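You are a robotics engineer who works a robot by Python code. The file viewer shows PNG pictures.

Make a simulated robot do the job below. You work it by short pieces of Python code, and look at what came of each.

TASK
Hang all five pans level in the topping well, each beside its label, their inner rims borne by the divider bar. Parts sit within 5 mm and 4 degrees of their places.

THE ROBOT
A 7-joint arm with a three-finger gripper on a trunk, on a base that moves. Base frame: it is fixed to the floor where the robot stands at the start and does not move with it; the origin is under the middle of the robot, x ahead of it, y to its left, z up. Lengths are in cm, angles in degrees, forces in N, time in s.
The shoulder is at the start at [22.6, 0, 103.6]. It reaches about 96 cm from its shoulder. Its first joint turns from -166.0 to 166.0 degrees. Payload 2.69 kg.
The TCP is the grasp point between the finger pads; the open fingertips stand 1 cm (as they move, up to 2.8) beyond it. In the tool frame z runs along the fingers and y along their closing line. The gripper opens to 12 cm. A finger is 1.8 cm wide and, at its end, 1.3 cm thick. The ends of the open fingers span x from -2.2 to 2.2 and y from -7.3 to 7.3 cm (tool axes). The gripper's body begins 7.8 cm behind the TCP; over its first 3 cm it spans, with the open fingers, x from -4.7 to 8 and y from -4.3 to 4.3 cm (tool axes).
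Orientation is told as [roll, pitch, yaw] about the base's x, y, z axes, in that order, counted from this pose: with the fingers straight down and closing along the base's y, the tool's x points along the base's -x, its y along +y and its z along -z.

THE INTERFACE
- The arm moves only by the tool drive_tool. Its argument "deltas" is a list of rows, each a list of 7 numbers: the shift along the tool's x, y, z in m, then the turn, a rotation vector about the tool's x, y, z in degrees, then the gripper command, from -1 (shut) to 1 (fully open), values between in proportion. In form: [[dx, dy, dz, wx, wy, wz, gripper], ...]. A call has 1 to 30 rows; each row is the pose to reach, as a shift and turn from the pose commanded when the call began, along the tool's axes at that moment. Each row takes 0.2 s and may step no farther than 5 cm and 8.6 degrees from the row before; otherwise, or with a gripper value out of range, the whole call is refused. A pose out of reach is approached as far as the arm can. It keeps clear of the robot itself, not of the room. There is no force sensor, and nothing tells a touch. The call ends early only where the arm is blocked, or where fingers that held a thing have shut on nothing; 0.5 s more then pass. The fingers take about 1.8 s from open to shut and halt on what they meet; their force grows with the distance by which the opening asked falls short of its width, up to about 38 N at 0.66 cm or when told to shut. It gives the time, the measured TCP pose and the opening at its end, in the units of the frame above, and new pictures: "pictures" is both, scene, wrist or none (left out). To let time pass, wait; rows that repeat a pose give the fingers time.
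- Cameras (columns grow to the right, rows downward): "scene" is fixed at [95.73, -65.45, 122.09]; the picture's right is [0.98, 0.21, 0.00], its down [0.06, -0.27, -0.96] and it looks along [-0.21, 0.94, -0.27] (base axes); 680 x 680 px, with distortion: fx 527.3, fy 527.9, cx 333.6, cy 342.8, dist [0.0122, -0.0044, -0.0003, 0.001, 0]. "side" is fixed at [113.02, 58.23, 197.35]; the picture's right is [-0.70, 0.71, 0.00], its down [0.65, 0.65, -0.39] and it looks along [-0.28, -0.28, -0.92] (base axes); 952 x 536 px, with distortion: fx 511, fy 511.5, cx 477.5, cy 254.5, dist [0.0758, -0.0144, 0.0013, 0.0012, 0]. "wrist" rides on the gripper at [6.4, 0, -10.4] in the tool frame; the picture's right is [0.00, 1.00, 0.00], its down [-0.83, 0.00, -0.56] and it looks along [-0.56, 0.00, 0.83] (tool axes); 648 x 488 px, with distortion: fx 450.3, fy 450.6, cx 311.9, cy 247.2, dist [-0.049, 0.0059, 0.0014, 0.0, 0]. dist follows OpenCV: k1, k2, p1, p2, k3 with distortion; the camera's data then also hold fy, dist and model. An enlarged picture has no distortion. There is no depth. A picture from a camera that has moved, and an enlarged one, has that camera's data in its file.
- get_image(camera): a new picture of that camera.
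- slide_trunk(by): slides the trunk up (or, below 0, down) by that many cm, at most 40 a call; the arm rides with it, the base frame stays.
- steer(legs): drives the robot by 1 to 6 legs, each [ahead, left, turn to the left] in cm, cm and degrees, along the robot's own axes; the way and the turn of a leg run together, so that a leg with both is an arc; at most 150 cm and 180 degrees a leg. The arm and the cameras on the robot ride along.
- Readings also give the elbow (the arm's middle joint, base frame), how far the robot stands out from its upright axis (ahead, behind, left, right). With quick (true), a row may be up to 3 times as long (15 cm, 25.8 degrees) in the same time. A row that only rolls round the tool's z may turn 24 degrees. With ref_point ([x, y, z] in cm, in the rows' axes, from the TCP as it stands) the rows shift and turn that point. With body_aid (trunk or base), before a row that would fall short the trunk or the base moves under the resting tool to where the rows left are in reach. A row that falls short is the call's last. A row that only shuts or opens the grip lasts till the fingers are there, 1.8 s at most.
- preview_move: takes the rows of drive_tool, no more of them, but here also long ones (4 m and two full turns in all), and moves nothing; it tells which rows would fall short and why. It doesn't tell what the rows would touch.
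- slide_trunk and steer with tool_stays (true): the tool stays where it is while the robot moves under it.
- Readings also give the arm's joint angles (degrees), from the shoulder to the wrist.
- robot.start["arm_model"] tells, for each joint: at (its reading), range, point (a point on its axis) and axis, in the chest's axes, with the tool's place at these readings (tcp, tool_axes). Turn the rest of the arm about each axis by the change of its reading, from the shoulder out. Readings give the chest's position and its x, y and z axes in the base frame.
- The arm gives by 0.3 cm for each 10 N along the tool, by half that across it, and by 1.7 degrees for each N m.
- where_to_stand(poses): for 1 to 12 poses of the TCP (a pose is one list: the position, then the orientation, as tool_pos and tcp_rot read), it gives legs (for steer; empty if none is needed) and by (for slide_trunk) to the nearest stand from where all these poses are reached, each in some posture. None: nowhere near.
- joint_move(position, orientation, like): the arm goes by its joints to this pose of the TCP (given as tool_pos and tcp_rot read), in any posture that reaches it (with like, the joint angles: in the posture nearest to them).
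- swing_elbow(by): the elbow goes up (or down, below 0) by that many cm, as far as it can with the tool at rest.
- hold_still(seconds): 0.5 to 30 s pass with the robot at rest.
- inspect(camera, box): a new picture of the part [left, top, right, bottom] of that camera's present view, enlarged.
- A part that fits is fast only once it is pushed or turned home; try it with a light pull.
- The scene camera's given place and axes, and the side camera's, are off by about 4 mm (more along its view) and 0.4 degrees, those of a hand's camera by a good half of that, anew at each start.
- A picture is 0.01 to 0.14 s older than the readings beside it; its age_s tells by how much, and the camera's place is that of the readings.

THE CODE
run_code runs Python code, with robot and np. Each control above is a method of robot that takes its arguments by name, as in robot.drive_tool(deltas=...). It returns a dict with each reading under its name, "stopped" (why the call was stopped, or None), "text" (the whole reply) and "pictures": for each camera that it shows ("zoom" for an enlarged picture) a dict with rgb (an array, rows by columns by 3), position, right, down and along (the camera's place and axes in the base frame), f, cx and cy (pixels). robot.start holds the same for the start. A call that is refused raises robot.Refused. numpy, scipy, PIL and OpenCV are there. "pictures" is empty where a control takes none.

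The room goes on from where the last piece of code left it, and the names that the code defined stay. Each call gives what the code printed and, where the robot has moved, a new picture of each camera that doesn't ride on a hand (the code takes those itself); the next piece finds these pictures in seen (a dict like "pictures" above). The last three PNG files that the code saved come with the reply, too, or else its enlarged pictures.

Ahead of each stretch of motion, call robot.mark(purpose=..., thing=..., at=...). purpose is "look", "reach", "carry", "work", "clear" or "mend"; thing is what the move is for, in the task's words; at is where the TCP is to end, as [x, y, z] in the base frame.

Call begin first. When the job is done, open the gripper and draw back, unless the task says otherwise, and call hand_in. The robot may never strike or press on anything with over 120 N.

Request:
begin()

```text
The code runs in /workdir/runs/start0.
clock: 0.0
tool_pos: [51.52, -12.59, 105.8]
tcp_rot: [0.0, 0.0, -0.1]
width: 11.99
joint angles: [84.9, 100.4, -50.8, 122.7, -57.4, 115.2, -131.0]
elbow: [28.63, -34.61, 112.47]
trunk travel left (down, up): [-61.3, 0.0]
robot x, y, heading: [-0.25, 0.35, 0.1]
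stands out: [56.7, 30.6, 30.6, 41.6]
chest position: [12.57, -0.08, 103.55]
chest axes: [[1.0, 0.0, 0.0], [0.0, 1.0, 0.0], [0.0, 0.0, 1.0]]
at 0 s; pictures: scene, side
```

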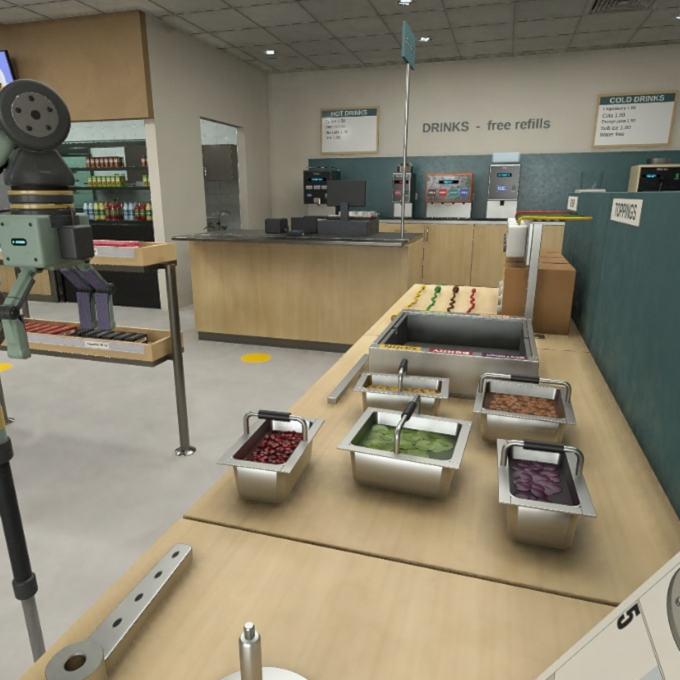

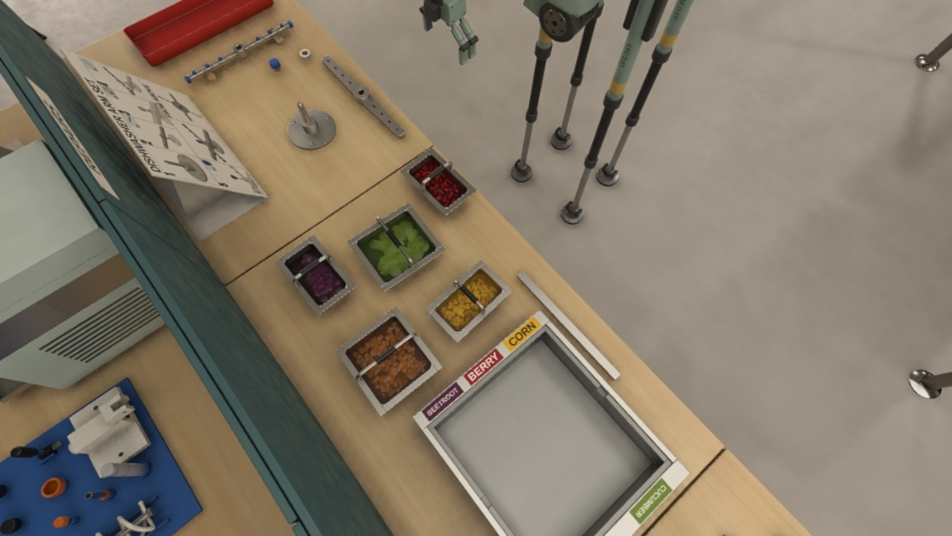

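```python
print(robot.start.keys())
for k,v in robot.start.items():
    if k not in('pictures',): print(k, v)
for k,p in robot.start['pictures'].items():
    print(k,{a:b for a,b in p.items() if a!='rgb'})
r=robot.inspect(camera='side',box=[400,270,720,536])
print({a:b for a,b in r['pictures']['zoom'].items() if a!='rgb'}, r['pictures']['zoom']['rgb'].shape)
r=robot.inspect(camera='side',box=[260,130,540,430])
r=robot.inspect(camera='scene',box=[310,280,570,440])
```

```text
dict_keys(['stopped', 'text', 'clock', 'tool_pos', 'tcp_rot', 'width', 'joint angles', 'elbow', 'trunk travel left (down, up)', 'robot x, y, heading', 'stands out', 'chest position', 'chest axes', 'pictures', 'arm_model'])
stopped None
text clock: 0.0
tool_pos: [51.52, -12.59, 105.8]
tcp_rot: [0.0, 0.0, -0.1]
width: 11.99
joint angles: [84.9, 100.4, -50.8, 122.7, -57.4, 115.2, -131.0]
elbow: [28.63, -34.61, 112.47]
trunk travel left (down, up): [-61.3, 0.0]
robot x, y, heading: [-0.25, 0.35, 0.1]
stands out: [56.7, 30.6, 30.6, 41.6]
chest position: [12.57, -0.08, 103.55]
chest axes: [[1.0, 0.0, 0.0], [0.0, 1.0, 0.0], [0.0, 0.0, 1.0]]
clock 0.0
tool_pos [51.52, -12.59, 105.8]
tcp_rot [0.0, 0.0, -0.1]
width 11.99
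joint angles [84.9, 100.4, -50.8, 122.7, -57.4, 115.2, -131.0]
elbow [28.63, -34.61, 112.47]
trunk travel left (down, up) [-61.3, 0.0]
robot x, y, heading [-0.25, 0.35, 0.1]
stands out [56.7, 30.6, 30.6, 41.6]
chest position [12.57, -0.08, 103.55]
chest axes [[1.0, 0.0, 0.0], [0.0, 1.0, 0.0], [0.0, 0.0, 1.0]]
arm_model {'at': [84.86, 100.37, -50.81, 122.69, -57.42, 115.16, -130.99], 'range': [[-164.0, 164.0], [-66.0, 124.0], [-147.0, 147.0], [2.0, 147.0], [-164.0, 164.0], [-115.0, 115.0], [-172.0, 172.0]], 'point': [[10.0, 0.0, 10.0], [10.0, 0.0, 0.0], [10.95, -10.58, 1.94], [15.86, -34.63, 8.67], [24.41, -29.32, 15.3], [38.94, -12.6, 25.72], [38.94, -12.6, 18.72]], 'axis': [[0.0, 0.0, -1.0], [-0.996, -0.0896, 0.0], [0.0881, -0.9797, 0.18], [-0.6418, 0.0823, 0.7624], [0.5935, 0.6828, 0.4259], [-0.7547, 0.656, 0.0], [0.0005, 0.0006, -1.0]], 'slides': [False, False, False, False, False, False, False], 'tcp': [38.95, -12.59, 2.18], 'tool_axes': [[-1.0, 0.0002, -0.0005], [0.0002, 1.0, 0.0006], [0.0005, 0.0006, -1.0]]}
scene {'position': array([ 95.73, -65.45, 122.09]), 'right': array([0.977 , 0.2133, 0.    ]), 'down': array([ 0.0581, -0.2662, -0.9622]), 'along': array([-0.2052,  0.94  , -0.2725]), 'f': 527.3, 'cx': 333.6, 'cy': 342.8, 'fy': 527.9, 'dist': array([ 0.0122, -0.0044, -0.0003,  0.001 ,  0.    ]), 'model': 'radial', 'age_s': 0.017}
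wrist {'position': array([ 45.3 , -12.45, 116.2 ]), 'right': array([-4.7e-03,  1.0e+00,  5.0e-04]), 'down': array([0.8314, 0.0036, 0.5557]), 'along': array([ 0.5557,  0.0029, -0.8314]), 'f': 450.3, 'cx': 311.9, 'cy': 247.2, 'fy': 450.6, 'dist': array([-0.049 ,  0.0059,  0.0014,  0.    ,  0.    ]), 'model': 'radial', 'age_s': 0.02}
side {'position': array([113.02,  58.23, 197.35]), 'right': array([-0.7028,  0.7113,  0.    ]), 'down': array([ 0.654 ,  0.6462, -0.3933]), 'along': array([-0.2797, -0.2764, -0.9194]), 'f': 511.0, 'cx': 477.5, 'cy': 254.5, 'fy': 511.5, 'dist': array([ 0.0758, -0.0144,  0.0013,  0.0012,  0.    ]), 'model': 'radial', 'age_s': 0.035}
{'position': array([113.02,  58.23, 197.35]), 'right': array([-0.7028,  0.7113,  0.    ]), 'down': array([ 0.654 ,  0.6462, -0.3933]), 'along': array([-0.2797, -0.2764, -0.9194]), 'f': 1056.5, 'cx': 309.5, 'cy': -31.2, 'age_s': 0.035} (537, 952, 3)
at 0 s; pictures: 002_zoom.png, 003_zoom.png, 004_zoom.png
```

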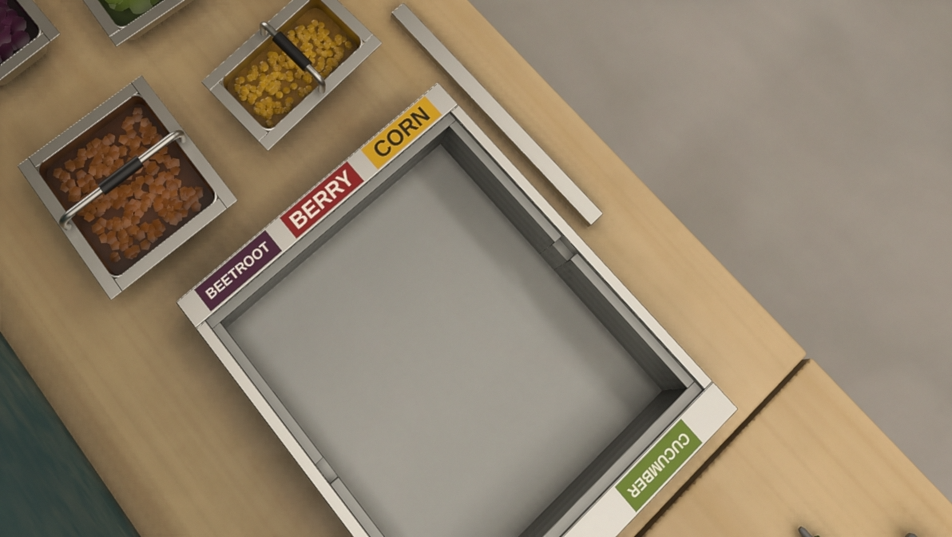

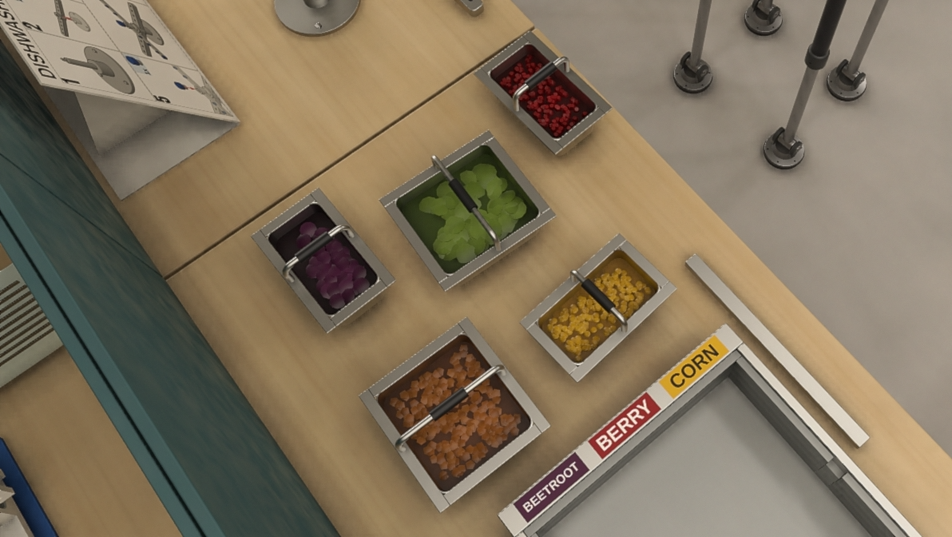

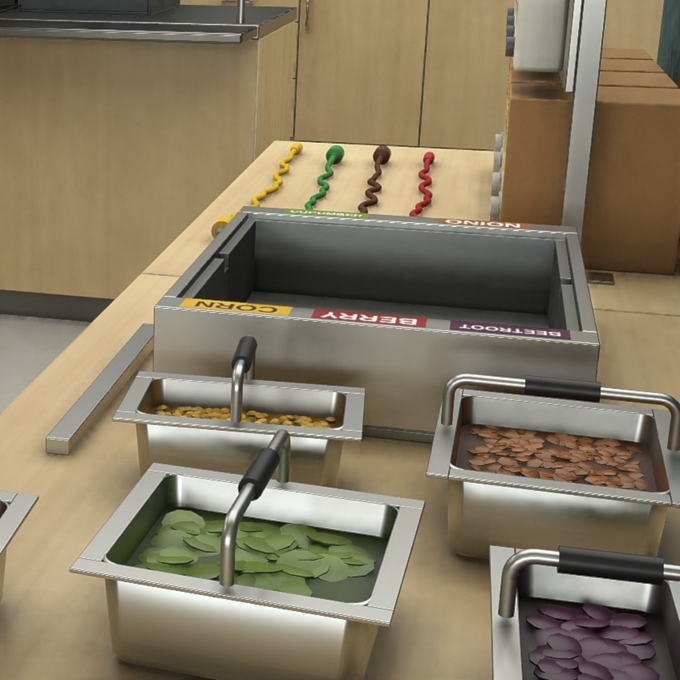

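```python
import cv2
from PIL import Image, ImageDraw
from scipy.spatial.transform import Rotation as Rot
Z={}
def zoom(name,cam,box,save=True):
    r=robot.inspect(camera=cam,box=box); p=r['pictures']['zoom']; Z[name]=p
    if save: Image.fromarray(p['rgb']).save(name+'.png')
    return p
def ray(p,uv):
    uv=np.array(uv,float)
    if 'dist' in p and p['dist'] is not None:
        K=np.array([[p['f'],0,p['cx']],[0,p.get('fy',p['f']),p['cy']],[0,0,1]])
        x,y=cv2.undistortPoints(uv.reshape(1,1,2),K,np.array(p['dist'],float)).ravel()
    else:
        x=(uv[0]-p['cx'])/p['f']; y=(uv[1]-p['cy'])/p.get('fy',p['f'])
    d=x*np.array(p['right'])+y*np.array(p['down'])+np.array(p['along'])
    return np.array(p['position'],float), d/np.linalg.norm(d)
def onz(p,uv,z):
    o,d=ray(p,uv); return o+d*(z-o[2])/d[2]
def tri(*obs):
    A=np.zeros((3,3));b=np.zeros(3);R=[]
    for p,uv in obs:
        o,d=ray(p,uv);M=np.eye(3)-np.outer(d,d);A+=M;b+=M@o;R.append((o,M))
    X=np.linalg.solve(A,b)
    return X,[round(float(np.linalg.norm(M@(X-o))),2) for o,M in R]
def proj(p,X):
    X=np.atleast_2d(np.array(X,float))-np.array(p['position'])
    x=X@np.array(p['right']);y=X@np.array(p['down']);z=X@np.array(p['along'])
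    x=x/z;y=y/z
    if 'dist' in p and p['dist'] is not None:
        k1,k2,p1,p2,k3=p['dist'];r2=x*x+y*y;s=1+k1*r2+k2*r2**2+k3*r2**3
        x,y=x*s+2*p1*x*y+p2*(r2+2*x*x), y*s+p1*(r2+2*y*y)+2*p2*x*y
    return np.c_[p['f']*x+p['cx'],p.get('fy',p['f'])*y+p['cy']]
np.set_printoptions(precision=2,suppress=True)
zoom('s_bar','side',[495,260,655,390])
zoom('c_bar','scene',[315,300,435,420])
w=robot.get_image(camera='wrist')['pictures']['wrist']; Z['w0']=w; Image.fromarray(w['rgb']).save('w0.png')
```

```text
at 0 s; pictures: s_bar.png, c_bar.png, w0.png
```

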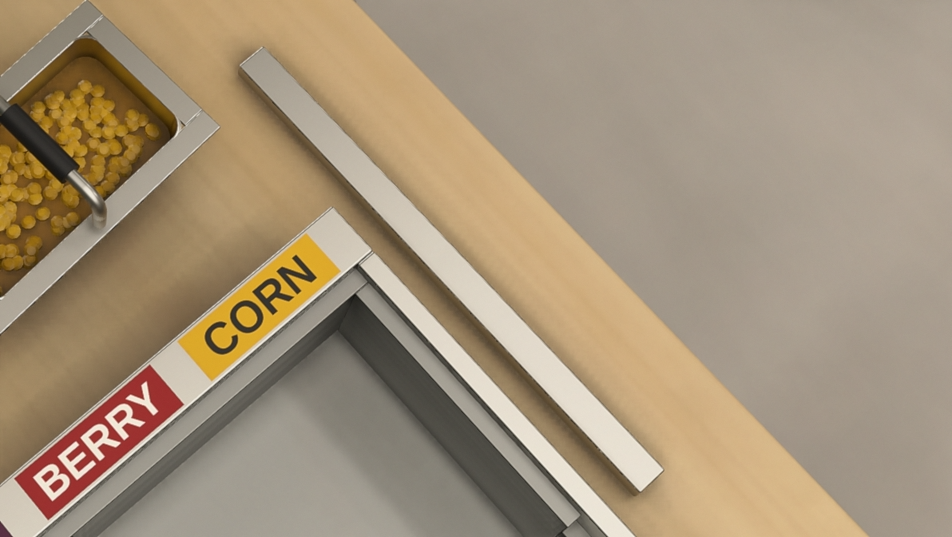

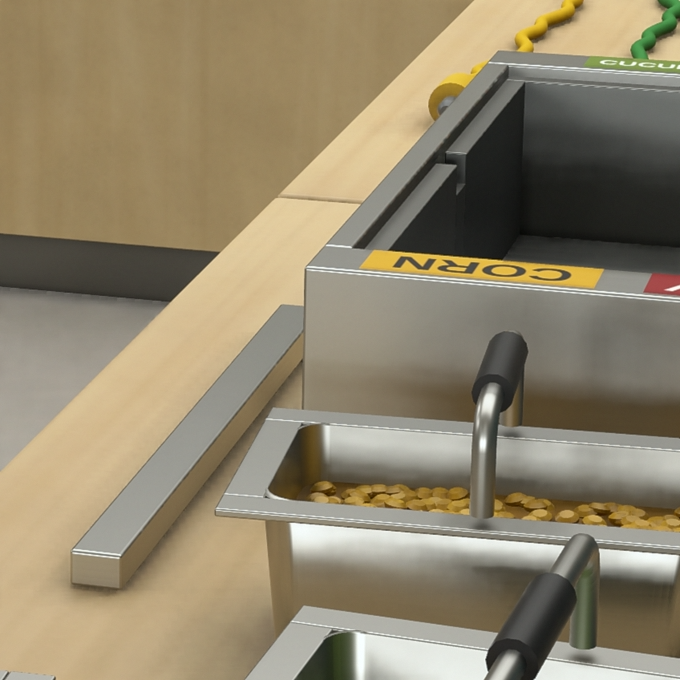

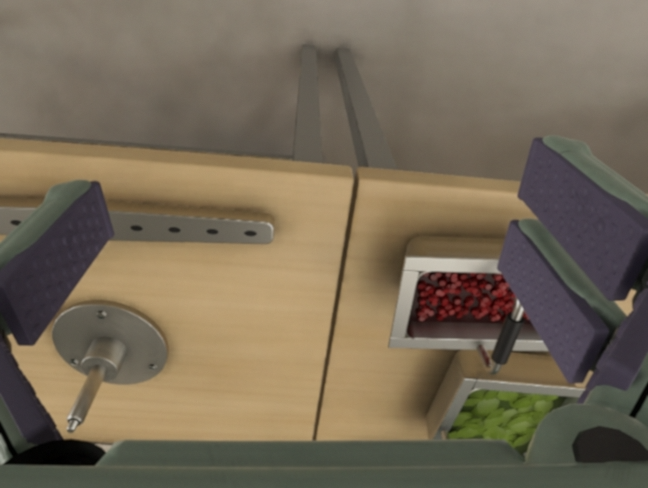

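```python
s,c=Z['s_bar'],Z['c_bar']
print('bar near-left top',tri((s,(263,46)),(c,(72,550))))
print('bar near-right top',tri((s,(239,66)),(c,(120,554))))
print('well corner',tri((s,(332,208)),(c,(306,266))))
print('corn far-left',tri((s,(219,127)),(c,(272,408))))
print('corn near-left',tri((s,(88,0)),(c,(216,511))))
zoom('s_well1','side',[400,300,580,460])
zoom('s_well2','side',[540,380,720,536])
zoom('c_well','scene',[360,270,550,410])
```

```text
bar near-left top (array([72.88, 34.25, 81.36]), [0.18, 0.18])
bar near-right top (array([74.76, 34.11, 81.4 ]), [0.22, 0.22])
well corner (array([79.85, 44.76, 89.61]), [0.24, 0.24])
corn far-left (array([79.83, 36.84, 86.48]), [0.22, 0.22])
corn near-left (array([79.57, 26.37, 86.4 ]), [0.13, 0.13])
at 0 s; pictures: s_well1.png, s_well2.png, c_well.png
```

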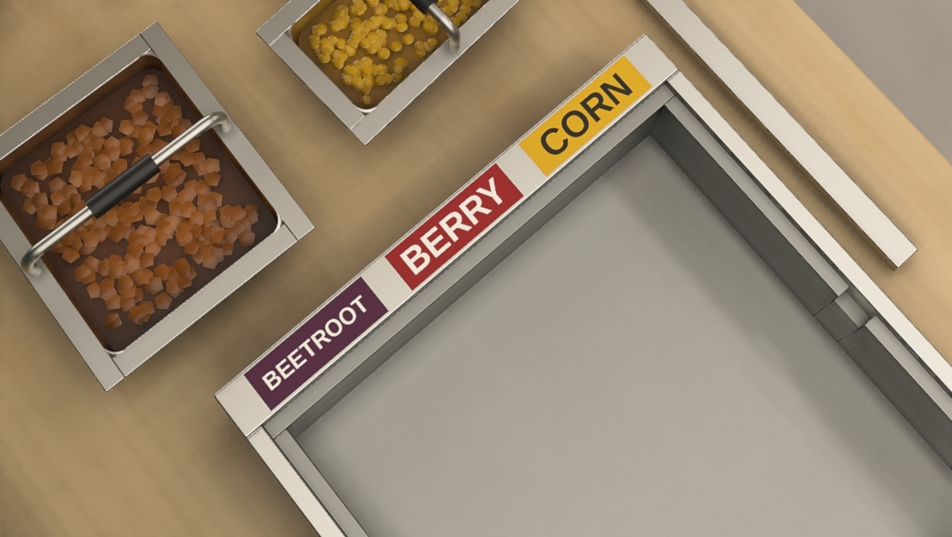

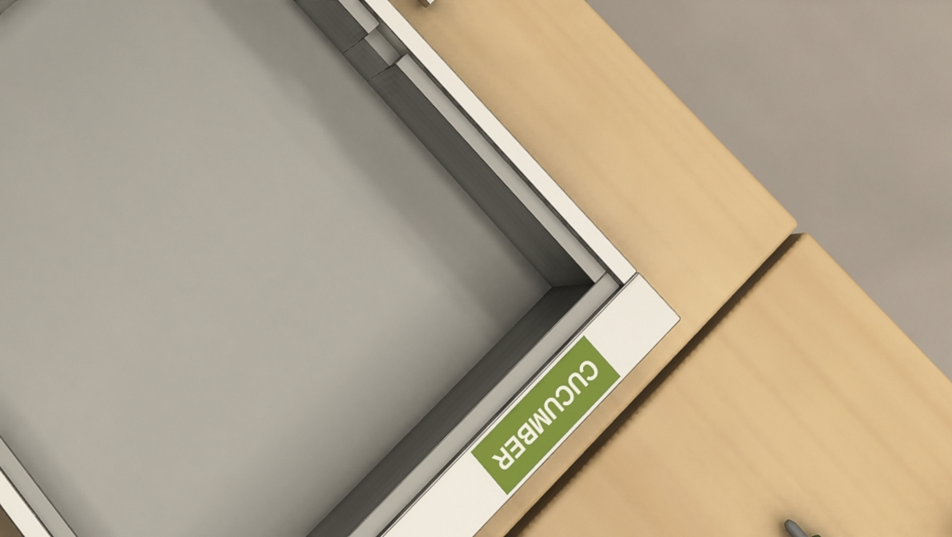

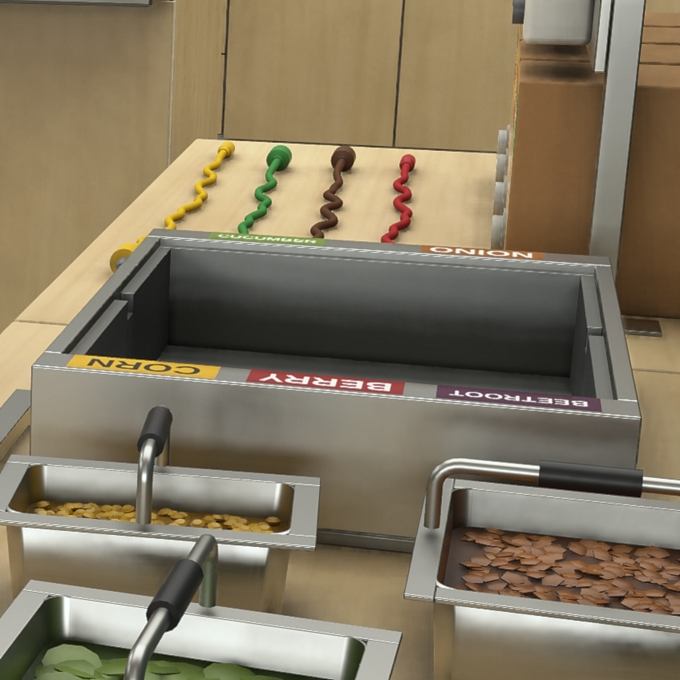

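```python
s1,s2,c=Z['s_well1'],Z['s_well2'],Z['c_well']
print('A',tri((s1,(644,33)),(c,(32,365))))
print('B',tri((s1,(214,394)),(c,(641,416))))
print('C',tri((s2,(680,319)),(c,(153,229))))
zoom('s_p1','side',[335,135,495,300])
zoom('s_p2','side',[265,225,445,325])
zoom('s_p3','side',[330,255,520,420])
```

```text
A (array([79.84, 44.64, 89.63]), [0.22, 0.22])
B (array([114.45,  41.46,  89.8 ]), [0.1, 0.1])
C (array([83.61, 86.21, 89.5 ]), [0.36, 0.36])
at 0 s; pictures: s_p1.png, s_p2.png, s_p3.png
```

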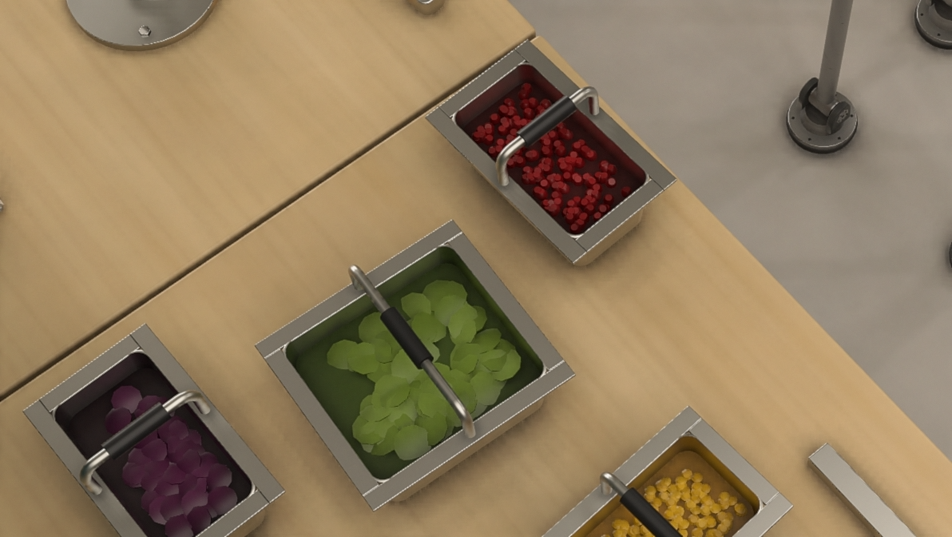

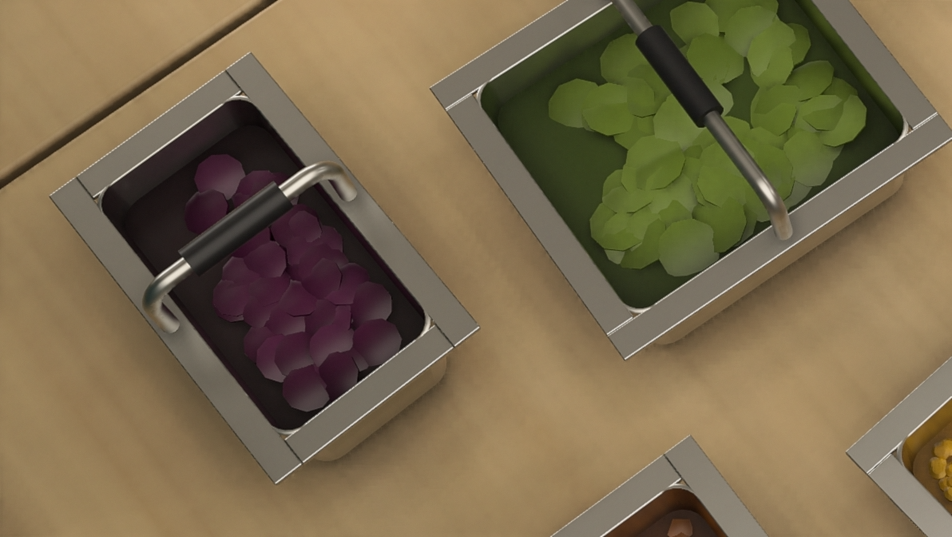

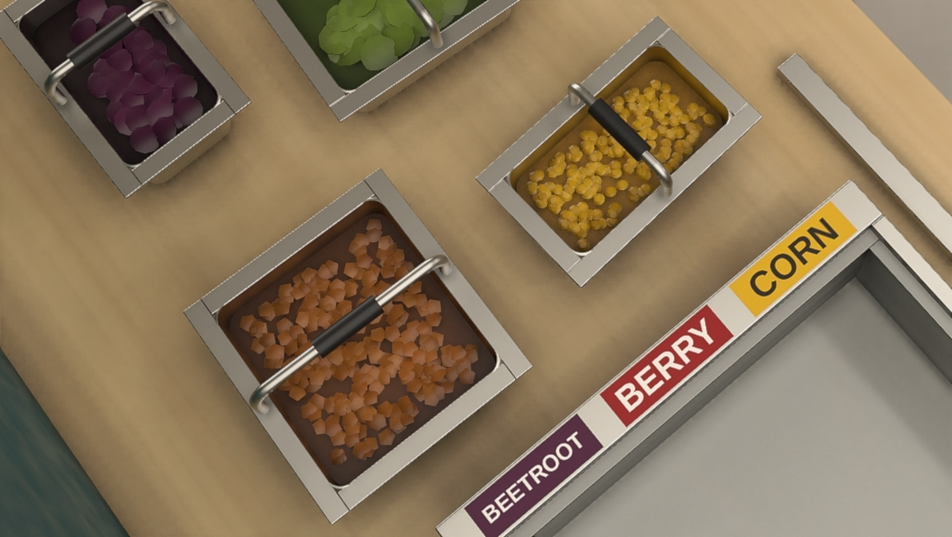

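```python
zoom('c_p1','scene',[210,395,335,515])
zoom('c_p2','scene',[330,350,480,505])
zoom('c_p3','scene',[455,365,615,555])
```

```text
at 0 s; pictures: c_p1.png, c_p2.png, c_p3.png
```

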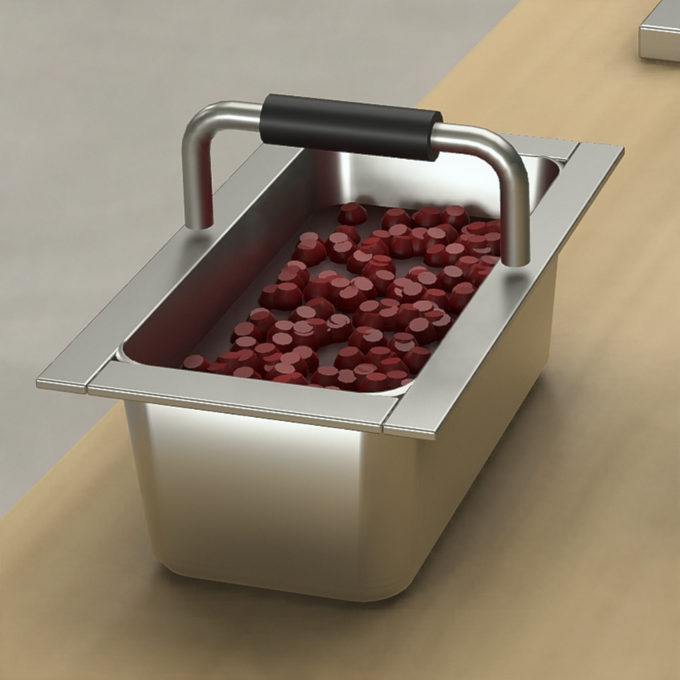

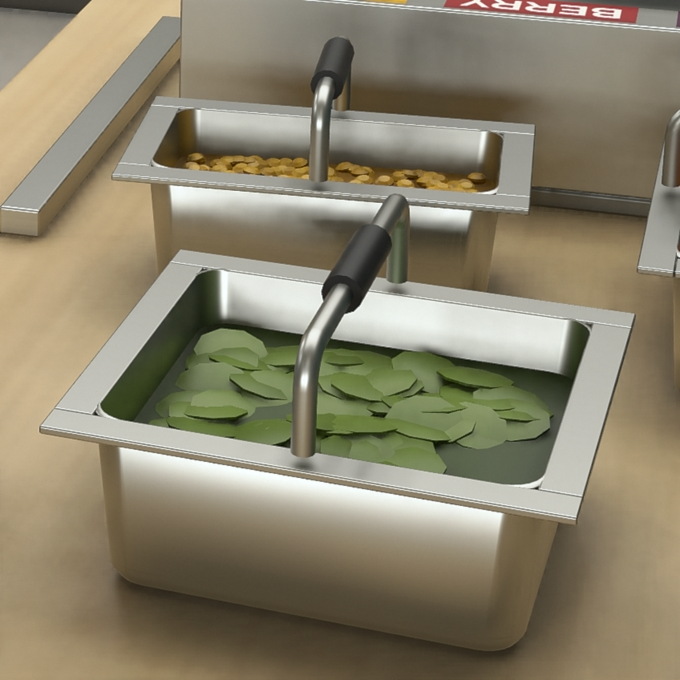

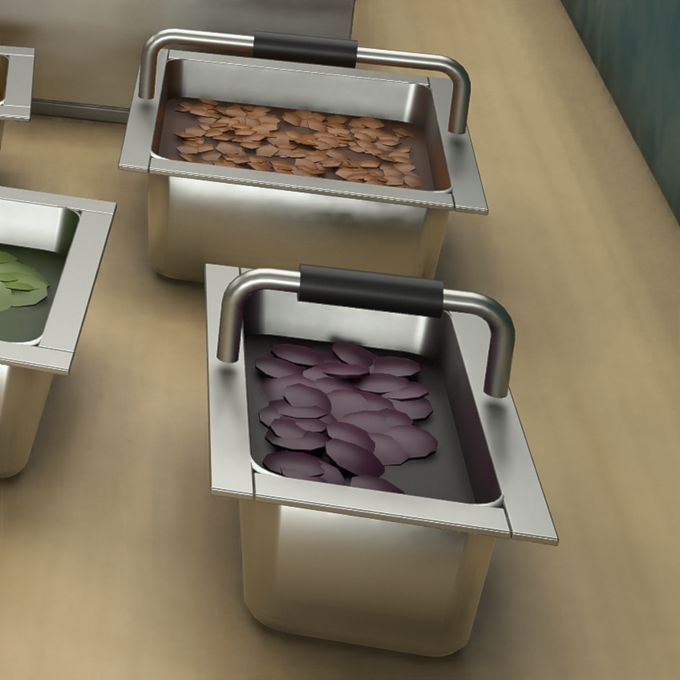

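```python
obs={
'berry':[(('s_p1',(530,39)),('c_p1',(36,380))),(('s_p1',(426,115)),('c_p1',(435,432))),(('s_p1',(573,263)),('c_p1',(625,146))),(('s_p1',(677,179)),None)],
'cuc':[(('s_p1',(452,219)),('c_p2',(40,426))),(('s_p1',(255,346)),('c_p2',(576,517))),(('s_p1',(374,510)),('c_p2',(635,313))),(('s_p1',(576,374)),('c_p2',(180,250)))],
'corn':[(('s_p3',(658,15)),('c_p2',(112,175))),(('s_p3',(476,178)),('c_p2',(529,208))),(('s_p3',(581,286)),('c_p2',(535,125))),(('s_p3',(761,117)),('c_p2',(156,97)))],
'beet':[(('s_p2',(250,52)),('c_p3',(211,488))),(('s_p2',(50,196)),('c_p3',(558,539))),(('s_p2',(277,483)),None),(('s_p2',(480,327)),('c_p3',(205,264)))],
'onion':[(('s_p3',(381,168)),('c_p3',(118,165))),(('s_p3',(184,311)),('c_p3',(488,209))),(('s_p3',(333,523)),None),(('s_p3',(532,368)),None)],
}
for k,L in obs.items():
    print(k)
    P=[]
    for a,b in L:
        if b: print('  ',tri((Z[a[0]],a[1]),(Z[b[0]],b[1])))
        P.append(onz(Z[a[0]],a[1],86.5))
    P=np.array(P);print('  side',P[:,:2].round(2).tolist(),'ctr',P.mean(0))
    for i in range(4):
        d=P[(i+1)%4]-P[i];print('    len',np.linalg.norm(d).round(2),np.degrees(np.arctan2(d[1],d[0])).round(1))
print('handles')
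print(tri((Z['s_p1'],(547,121)),(Z['c_p1'],(350,127))))
print(tri((Z['s_p1'],(406,338)),(Z['c_p2'],(357,267))))
print(tri((Z['s_p3'],(619,129)),(Z['c_p2'],(333,68))))
print(tri((Z['s_p2'],(235,228)),(Z['c_p3'],(371,291))))
print(tri((Z['s_p3'],(347,327)),(Z['c_p3'],(305,49))))
```

```text
berry
   (array([66.01, -4.81, 86.35]), [0.06, 0.06])
   (array([76.66, -5.33, 86.48]), [0.0, 0.0])
   (array([77.47, 12.09, 86.49]), [0.13, 0.13])
  side [[66.14, -4.7], [76.67, -5.31], [77.61, 12.13], [67.02, 12.58]] ctr [71.86  3.67 86.5 ]
    len 10.54 -3.3
    len 17.47 86.9
    len 10.59 177.5
    len 17.31 -92.9
cuc
   (array([81.34,  2.91, 86.49]), [0.09, 0.09])
   (array([98.62,  0.51, 86.5 ]), [0.04, 0.04])
   (array([100.88,  16.26,  86.58]), [0.04, 0.04])
   (array([83.62, 18.78, 86.47]), [0.1, 0.1])
  side [[81.44, 2.93], [98.66, 0.51], [100.9, 16.22], [83.73, 18.8]] ctr [91.18  9.62 86.5 ]
    len 17.39 -8.0
    len 15.87 81.9
    len 17.37 171.5
    len 16.03 -98.2
corn
   (array([79.54, 26.33, 86.47]), [0.11, 0.11])
   (array([97.02, 25.99, 86.59]), [0.1, 0.1])
   (array([97.2 , 36.48, 86.55]), [0.11, 0.11])
   (array([79.85, 36.83, 86.45]), [0.23, 0.23])
  side [[79.67, 26.36], [97.1, 25.97], [97.3, 36.46], [80.11, 36.87]] ctr [88.55 31.41 86.5 ]
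    len 17.44 -1.3
    len 10.5 88.9
    len 17.19 178.7
    len 10.52 -92.4
beet
   (array([103.17,  -6.66,  86.51]), [0.0, 0.0])
   (array([113.72,  -7.37,  86.54]), [0.06, 0.06])
   (array([104.32,  10.72,  86.53]), [0.05, 0.05])
  side [[103.17, -6.67], [113.67, -7.37], [114.82, 9.97], [104.36, 10.7]] ctr [109.     1.66  86.5 ]
    len 10.53 -3.8
    len 17.39 86.2
    len 10.49 176.0
    len 17.41 -93.9
onion
   (array([101.14,  20.79,  86.5 ]), [0.08, 0.08])
   (array([117.03,  18.92,  86.63]), [0.01, 0.01])
  side [[101.21, 20.79], [117.05, 18.88], [119.0, 36.15], [103.38, 38.07]] ctr [110.16  28.47  86.5 ]
    len 15.95 -6.9
    len 17.38 83.5
    len 15.74 173.0
    len 17.42 -97.2
handles
(array([71.73,  3.61, 90.2 ]), [0.12, 0.12])
(array([91.14,  9.59, 90.28]), [0.11, 0.11])
(array([88.41, 31.39, 90.28]), [0.14, 0.14])
(array([109.07,   1.6 ,  90.32]), [0.02, 0.02])
(array([110.14,  28.47,  90.33]), [0.09, 0.09])
at 0 s; pictures: none, as the robot has not moved
```

```python
zoom('s_n1','side',[530,315,640,410])
zoom('s_n2','side',[410,405,520,520])
zoom('c_n1','scene',[365,300,425,360])
```

```text
at 0 s; pictures: s_n1.png, s_n2.png, c_n1.png
```

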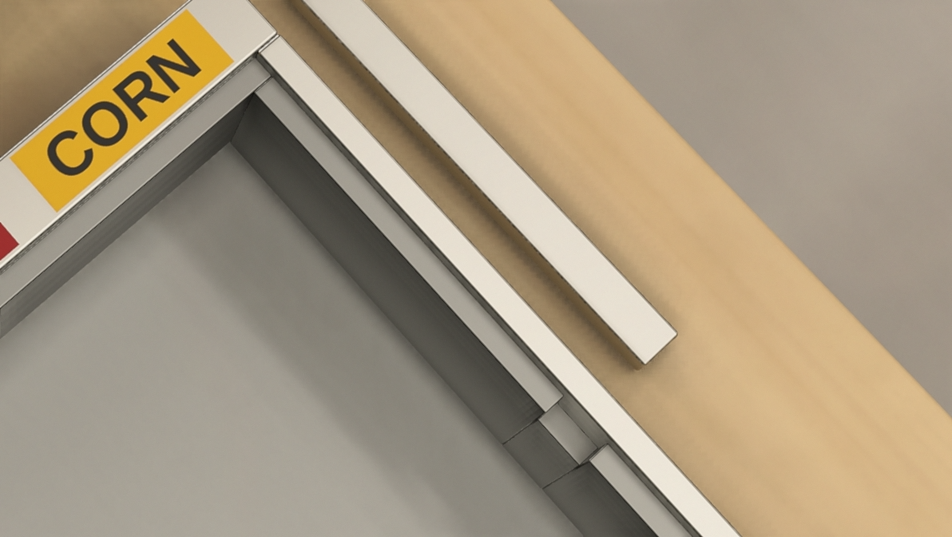

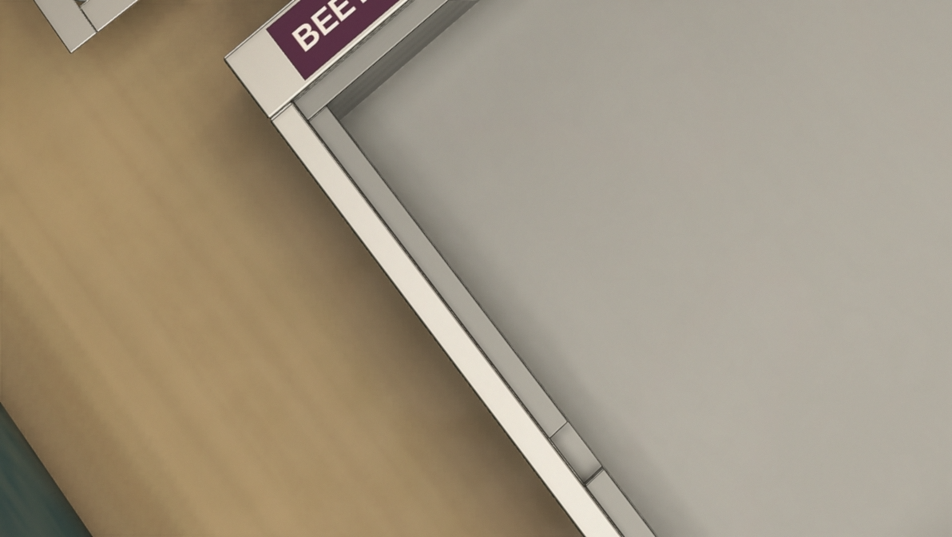

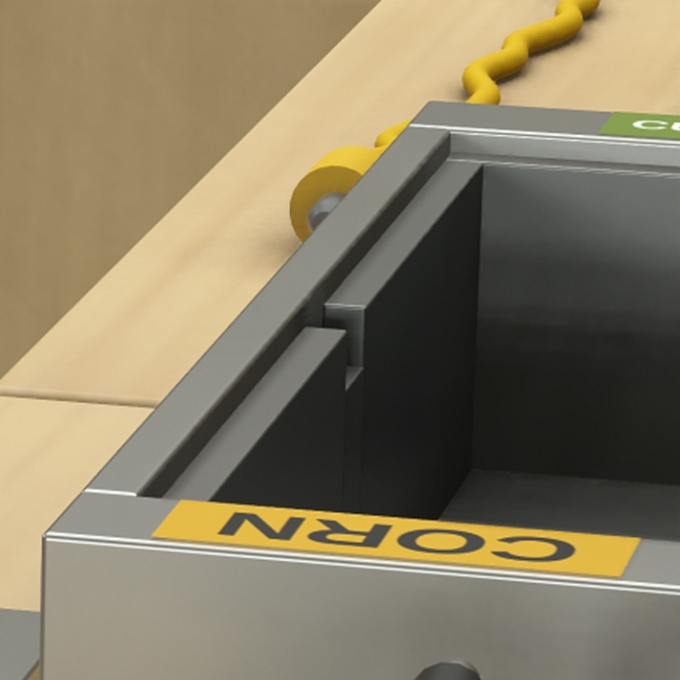

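```python
s,c,s2=Z['s_n1'],Z['c_n1'],Z['s_n2']
print('notch near inner top',tri((s,(546,412)),(c,(346,330))))
print('notch near outer top',tri((s,(562,396)),(c,(306,326))))
print('notch far inner top',tri((s,(590,459)),(c,(364,307))))
print('notch far outer top',tri((s,(606,445)),(c,(325,304))))
print('notch far inner bottom',tri((s,(581,465)),(c,(363,367))))
print('notch near inner bottom',tri((s,(539,419)),(c,(346,390))))
print('rim inner corner',tri((s,(258,51)),(c,(137,494))))
print('ledge far corner',tri((Z['s_well2'],(596,284)),(c,(483,164))))
print('rim inner far corner',tri((Z['s_well2'],(624,284)),(c,(450,130))))
zt=89.65;zl=88.85
A=onz(Z['s_well1'],(644,33),zt);B=onz(s2,(224,58),zt);C=onz(Z['s_well2'],(680,319),zt)
print(A,B,C,np.linalg.norm(B-A),np.linalg.norm(C-A),np.degrees(np.arctan2(*(B-A)[[1,0]])),np.degrees(np.arctan2(*(C-A)[[1,0]])))
Wc=(B+C)/2;Wy=-5.1
def Rz(a):return Rot.from_euler('z',a,degrees=True).as_matrix()
def toW(P):return Rz(-Wy)@(P-Wc)
print(Wc)
for n,p,uv,z in[('rimin',s,(258,51),zt),('rimin',s2,(292,102),zt),('rimin',Z['s_well2'],(624,284),zt),('ledge',s,(254,92),zl),('ledge',s2,(327,106),zl),('ledge',Z['s_well2'],(596,284),zl),
 ('n',s,(546,412),zl),('n',s,(562,396),zl),('n',s,(590,459),zl),('n',s,(606,445),zl),('n',s2,(567,421),zl),('n',s2,(603,469),zl),
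 ('corn',Z['s_well1'],(624,56),zt),('corn',Z['s_well1'],(519,144),zt),('berry',Z['s_well1'],(496,163),zt),('berry',Z['s_well1'],(385,257),zt),('beet',Z['s_well1'],(360,277),zt),('beet',Z['s_well1'],(244,375),zt),('cuc',Z['s_well2'],(585,336),zt),('cuc',Z['s_well2'],(471,451),zt)]:
    print(n,toW(onz(p,uv,z)))
P=np.array([onz(Z['s_bar'],uv,81.3) for uv in[(263,46),(239,66),(640,492),(664,470)]])
print(P,P.mean(0))
for i in range(4):
    d=P[(i+1)%4]-P[i];print('    len',np.linalg.norm(d).round(2),np.degrees(np.arctan2(d[1],d[0])).round(1))
print(onz(Z['c_bar'],(120,554),81.3), )
o,d=ray(Z['c_bar'],(120,588));print(o+d*(34.11-o[1])/d[1]);o,d=ray(Z['c_bar'],(120,555));print(o+d*(34.11-o[1])/d[1])
```

```text
notch near inner top (array([83.7 , 64.16, 89.01]), [0.24, 0.24])
notch near outer top (array([82.82, 64.21, 89.03]), [0.27, 0.27])
notch far inner top (array([83.87, 66.36, 89.01]), [0.24, 0.24])
notch far outer top (array([83.03, 66.46, 89.  ]), [0.29, 0.29])
notch far inner bottom (array([83.9 , 66.37, 87.61]), [0.24, 0.24])
notch near inner bottom (array([83.72, 64.22, 87.62]), [0.23, 0.23])
rim inner corner (array([81.18, 47.76, 89.63]), [0.19, 0.19])
ledge far corner (array([85.34, 81.95, 88.94]), [0.29, 0.29])
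rim inner far corner (array([84.41, 82.92, 89.56]), [0.29, 0.29])
[80.08 44.66 89.65] [114.58  41.46  89.65] [84.02 86.15 89.65] 34.642462756997055 41.675632001507076 -5.303733537584767 84.58026184273781
[99.3  63.81 89.65]
rimin [-16.41 -17.56   0.  ]
rimin [ 16.12 -17.69   0.  ]
rimin [-16.21  17.71   0.  ]
ledge [-15.42 -16.59  -0.8 ]
ledge [ 15.11 -16.72  -0.8 ]
ledge [-15.24  16.86  -0.8 ]
n [-15.36  -1.    -0.8 ]
n [-16.22  -1.03  -0.8 ]
n [-15.39   1.2   -0.8 ]
n [-16.19   1.23  -0.8 ]
n [15.23 -1.18 -0.8 ]
n [15.26  1.05 -0.8 ]
corn [-15.42 -20.48   0.  ]
corn [ -6.53 -20.54   0.  ]
berry [ -4.64 -20.56   0.  ]
berry [  4.34 -20.57   0.  ]
beet [  6.26 -20.63   0.  ]
beet [ 15.16 -20.65   0.  ]
cuc [-12.56  18.1    0.  ]
cuc [-3.62 17.97  0.  ]
[[73.05 34.27 81.3 ]
 [74.96 34.12 81.3 ]
 [77.74 66.18 81.3 ]
 [75.91 66.37 81.3 ]] [75.42 50.23 81.3 ]
    len 1.91 -4.4
    len 32.18 85.0
    len 1.84 174.2
    len 32.23 -95.1
[74.45 34.52 81.3 ]
[74.54 34.11 80.14]
[74.54 34.11 81.43]
at 0 s; pictures: none, as the robot has not moved
```

```python
zoom('c_g','scene',[0,170,200,380])
zoom('s_g','side',[400,0,720,240])
poses=[[75.4,50.2,83,0,0,85],[99.3,63.8,90,0,0,-5],[71.8,3.6,92,0,0,-3],[109,1.6,92,0,0,-4],[109,1.6,104,0,0,-4],[110.1,28.5,92,0,0,-7],[91.1,9.6,92,0,0,82],[88.5,31.4,92,0,0,88.7],[108.2,71.9,94,0,0,-5],[108.2,71.9,106,0,0,-5],[92,73.3,94,0,0,-5],[87.7,56,94,0,0,-5]]
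print(robot.where_to_stand(poses=poses)['text'])
S=robot.start['pictures']['side']
for uv in[(300,0),(432,147),(722,448),(808,535)]:print('edge',onz(S,uv,80))
for uv in[(225,286),(390,535)]:print('back',onz(S,uv,80))
for uv in[(521,173),(561,140),(608,177),(572,214)]:print('feet',onz(S,uv,0))
```

```text
legs: None
by: None
edge [ 55.12 -76.04  80.  ]
edge [63.34 -8.37 80.  ]
edge [72.63 90.48 80.  ]
edge [ 74.29 110.47  80.  ]
back [125.66 -14.37  80.  ]
back [132.58  53.07  80.  ]
feet [ 10.9  -15.19  -0.  ]
feet [-14.98 -14.08   0.  ]
feet [-14.64  13.87  -0.  ]
feet [10.64 14.61  0.  ]
at 0 s; pictures: scene, side, c_g.png, s_g.png
```

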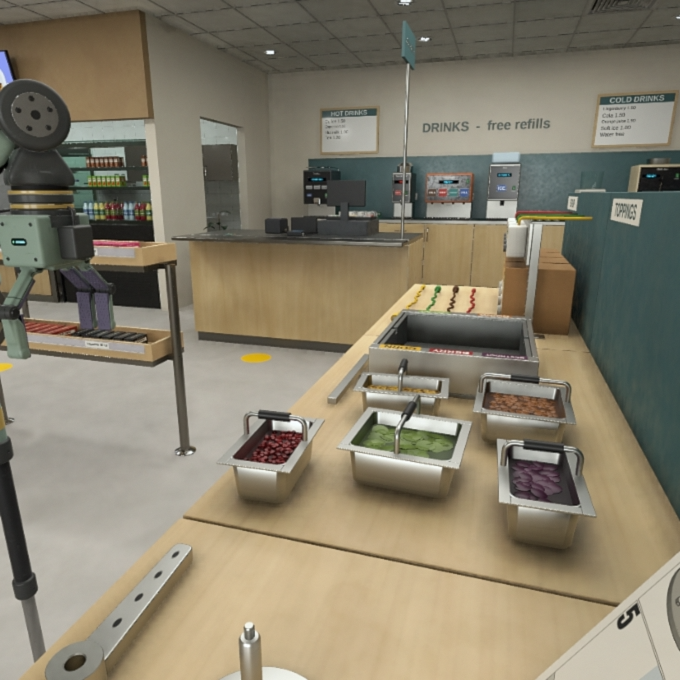

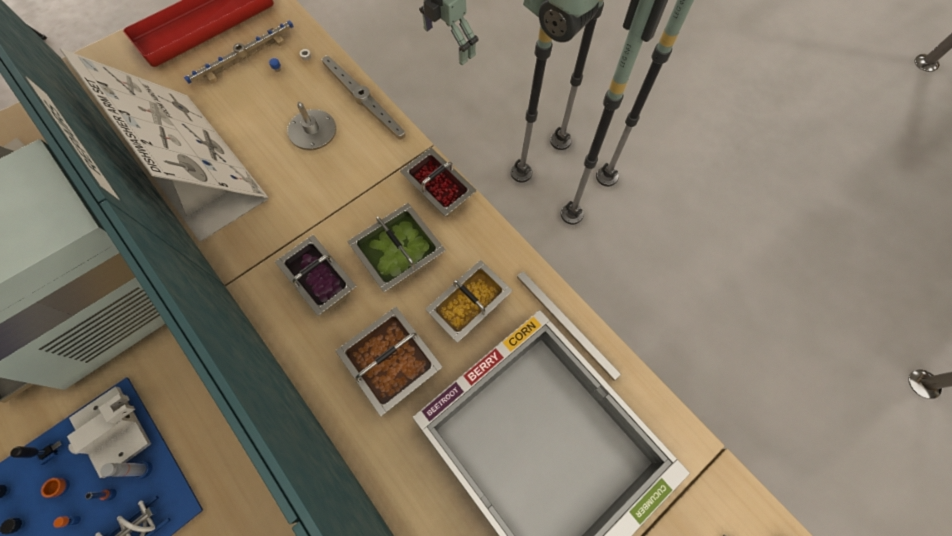

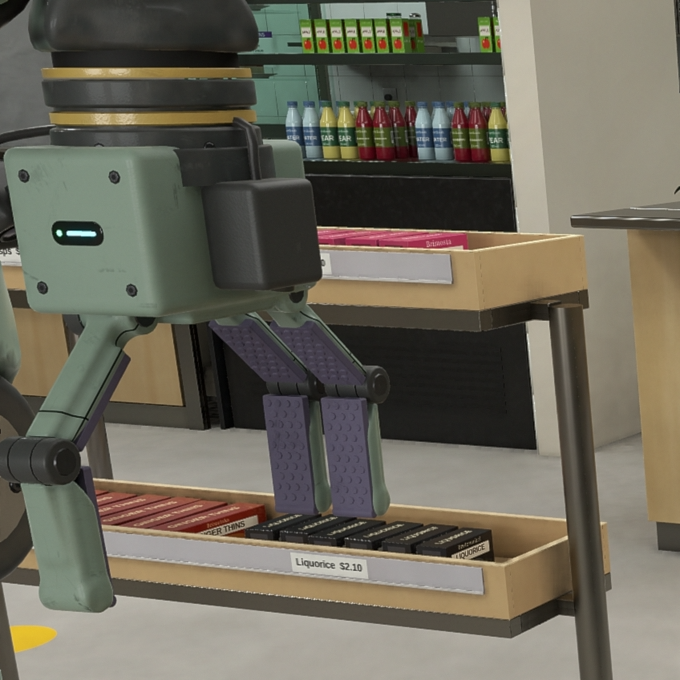

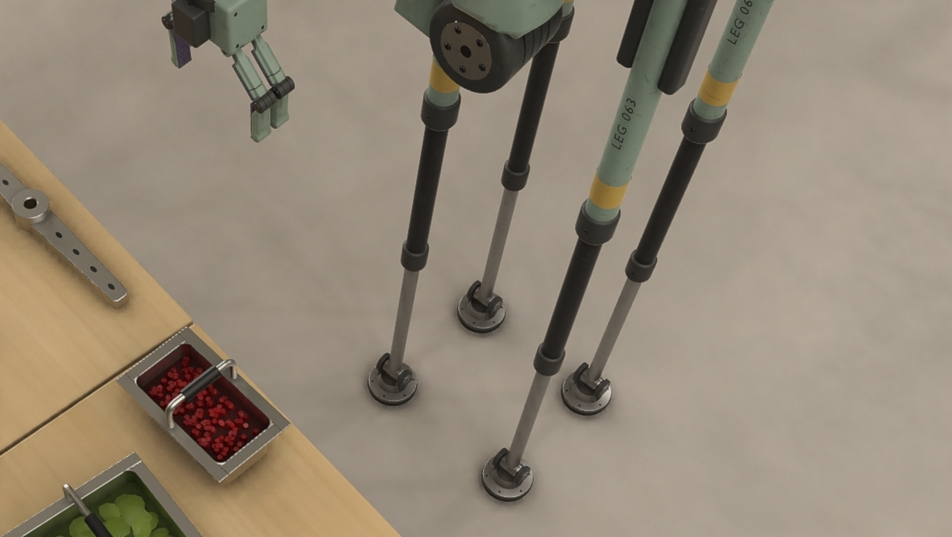

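```python
AM=robot.start['arm_model']
at=np.array(AM['at']);pts=np.array(AM['point']);axs=np.array(AM['axis']);axs/=np.linalg.norm(axs,axis=1)[:,None];rng=np.array(AM['range'])
def fk(q):
    R=np.eye(3);t=np.zeros(3);P=[];Ax=[]
    for i in range(7):
        P.append(R@pts[i]+t);Ax.append(R@axs[i])
        Ri=Rot.from_rotvec(axs[i]*np.radians(q[i]-at[i])).as_matrix()
        t=R@(pts[i]-Ri@pts[i])+t;R=R@Ri
    return R@np.array(AM['tcp'])+t,R@np.array(AM['tool_axes']).T,np.array(P),np.array(Ax)
print(fk(np.zeros(7)))
for nm,ix in[('bar',[0,1]),('bar+well',[0,1,8,9,10,11]),('bar+well+corn+onion',[0,1,5,7,8,9,10,11]),('+cuc',[0,1,5,6,7,8,9,10,11]),('+berry',[0,1,2,5,6,7,8,9,10,11]),('nobar',[1,2,3,4,5,6,7,8,9,10,11]),('beet',[3,4,11])]:
    r=robot.where_to_stand(poses=[poses[i] for i in ix]);print(nm,r['legs'],r['by'])
```

```text
(array([ 10.01,  -0.01, -95.55]), array([[-1., -0.,  0.],
       [-0.,  1.,  0.],
       [-0.,  0., -1.]]), array([[ 10.  ,   0.  ,  10.  ],
       [ 10.  ,   0.  ,   0.  ],
       [ 10.  ,  -0.  , -10.8 ],
       [ 13.53,  -0.  , -36.  ],
       [ 10.  ,  -0.01, -47.53],
       [ 10.  ,  -0.01, -72.01],
       [ 10.01,  -0.01, -79.01]]), array([[ 0.,  0., -1.],
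       [ 0., -1.,  0.],
       [-0., -0., -1.],
       [ 0., -1., -0.],
       [-0.,  0., -1.],
       [ 0., -1., -0.],
       [ 0.,  0., -1.]]))
bar [[37.5, 22.5, 0.0]] 0.0
bar+well [[37.5, 75.0, 0.0]] 0.0
bar+well+corn+onion [[45.0, 67.5, 0.0], [0.0, 0.0, 15.0]] -10.0
+cuc [[37.5, 37.5, 0.0], [0.0, 0.0, 60.0]] 0.0
+berry [[37.5, 37.5, 0.0], [0.0, 0.0, 60.0]] 0.0
nobar [[45.0, 37.5, 0.0], [0.0, 0.0, 15.0]] 0.0
beet [[37.5, 15.0, 0.0]] 0.0
at 0 s; pictures: scene, side
```

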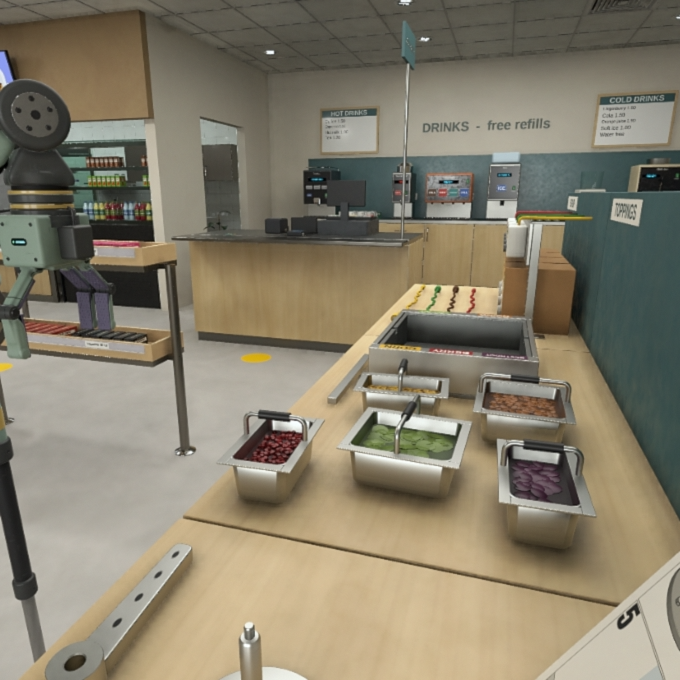

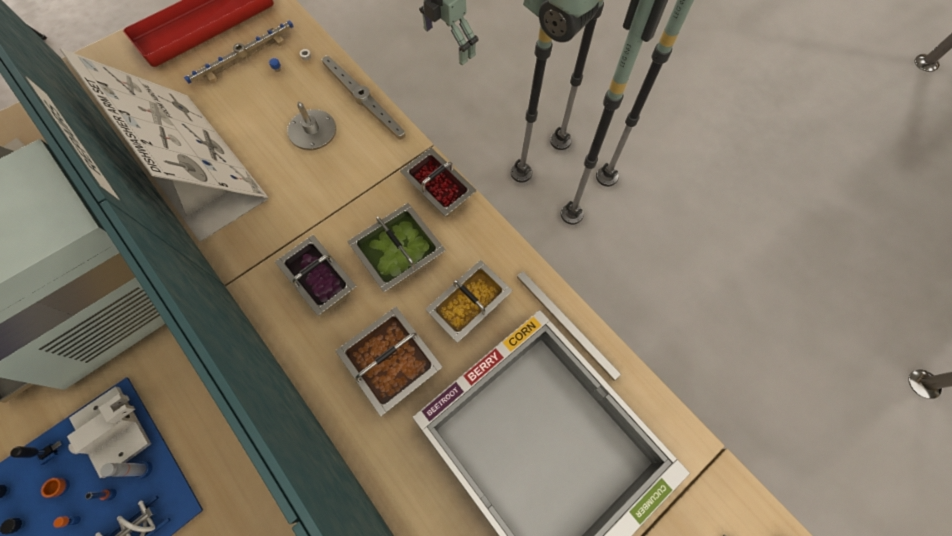

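```python
R0=np.diag([-1.,1,-1])
def Rtool(rpy):return Rot.from_euler('xyz',rpy,degrees=True).as_matrix()@R0
def box_edges(lo,hi,R=np.eye(3),t=np.zeros(3)):
    E=[]
    import itertools
    V=list(itertools.product(*zip(lo,hi)))
    for i in range(8):
        for j in range(i):
            if sum(a!=b for a,b in zip(V[i],V[j]))==1:E.append((R@np.array(V[i])+t,R@np.array(V[j])+t))
    return E
def overlay(p,E,name=None,col=(255,0,0),img=None):
    im=p['rgb'].copy() if img is None else img
    for a,b in E:
        q=proj(p,np.linspace(a,b,8))
        cv2.polylines(im,[np.round(q*16).astype(np.int32)],False,col,1,cv2.LINE_AA,4)
    if name:Image.fromarray(im).save(name+'.png')
    return im
def fingers(pos,rpy,wd,ext):
    R=Rtool(rpy);t=np.array(pos)
    return box_edges((-.9,-wd/2-1.3,ext-3),(.9,-wd/2,ext),R,t)+box_edges((.4,wd/2,ext-3),(2.2,wd/2+1.3,ext),R,t)+box_edges((-2.2,wd/2,ext-3),(-.4,wd/2+1.3,ext),R,t)
E=fingers(robot.start['tool_pos'],robot.start['tcp_rot'],12,1)
overlay(zoom('c_g2','scene',[0,250,130,380],0),E,'o1');overlay(zoom('s_g2','side',[400,0,520,80],0),E,'o2')
zoom('w_0z','wrist',[330,150,640,450])
```

```text
at 0 s; pictures: o1.png, o2.png, w_0z.png
```

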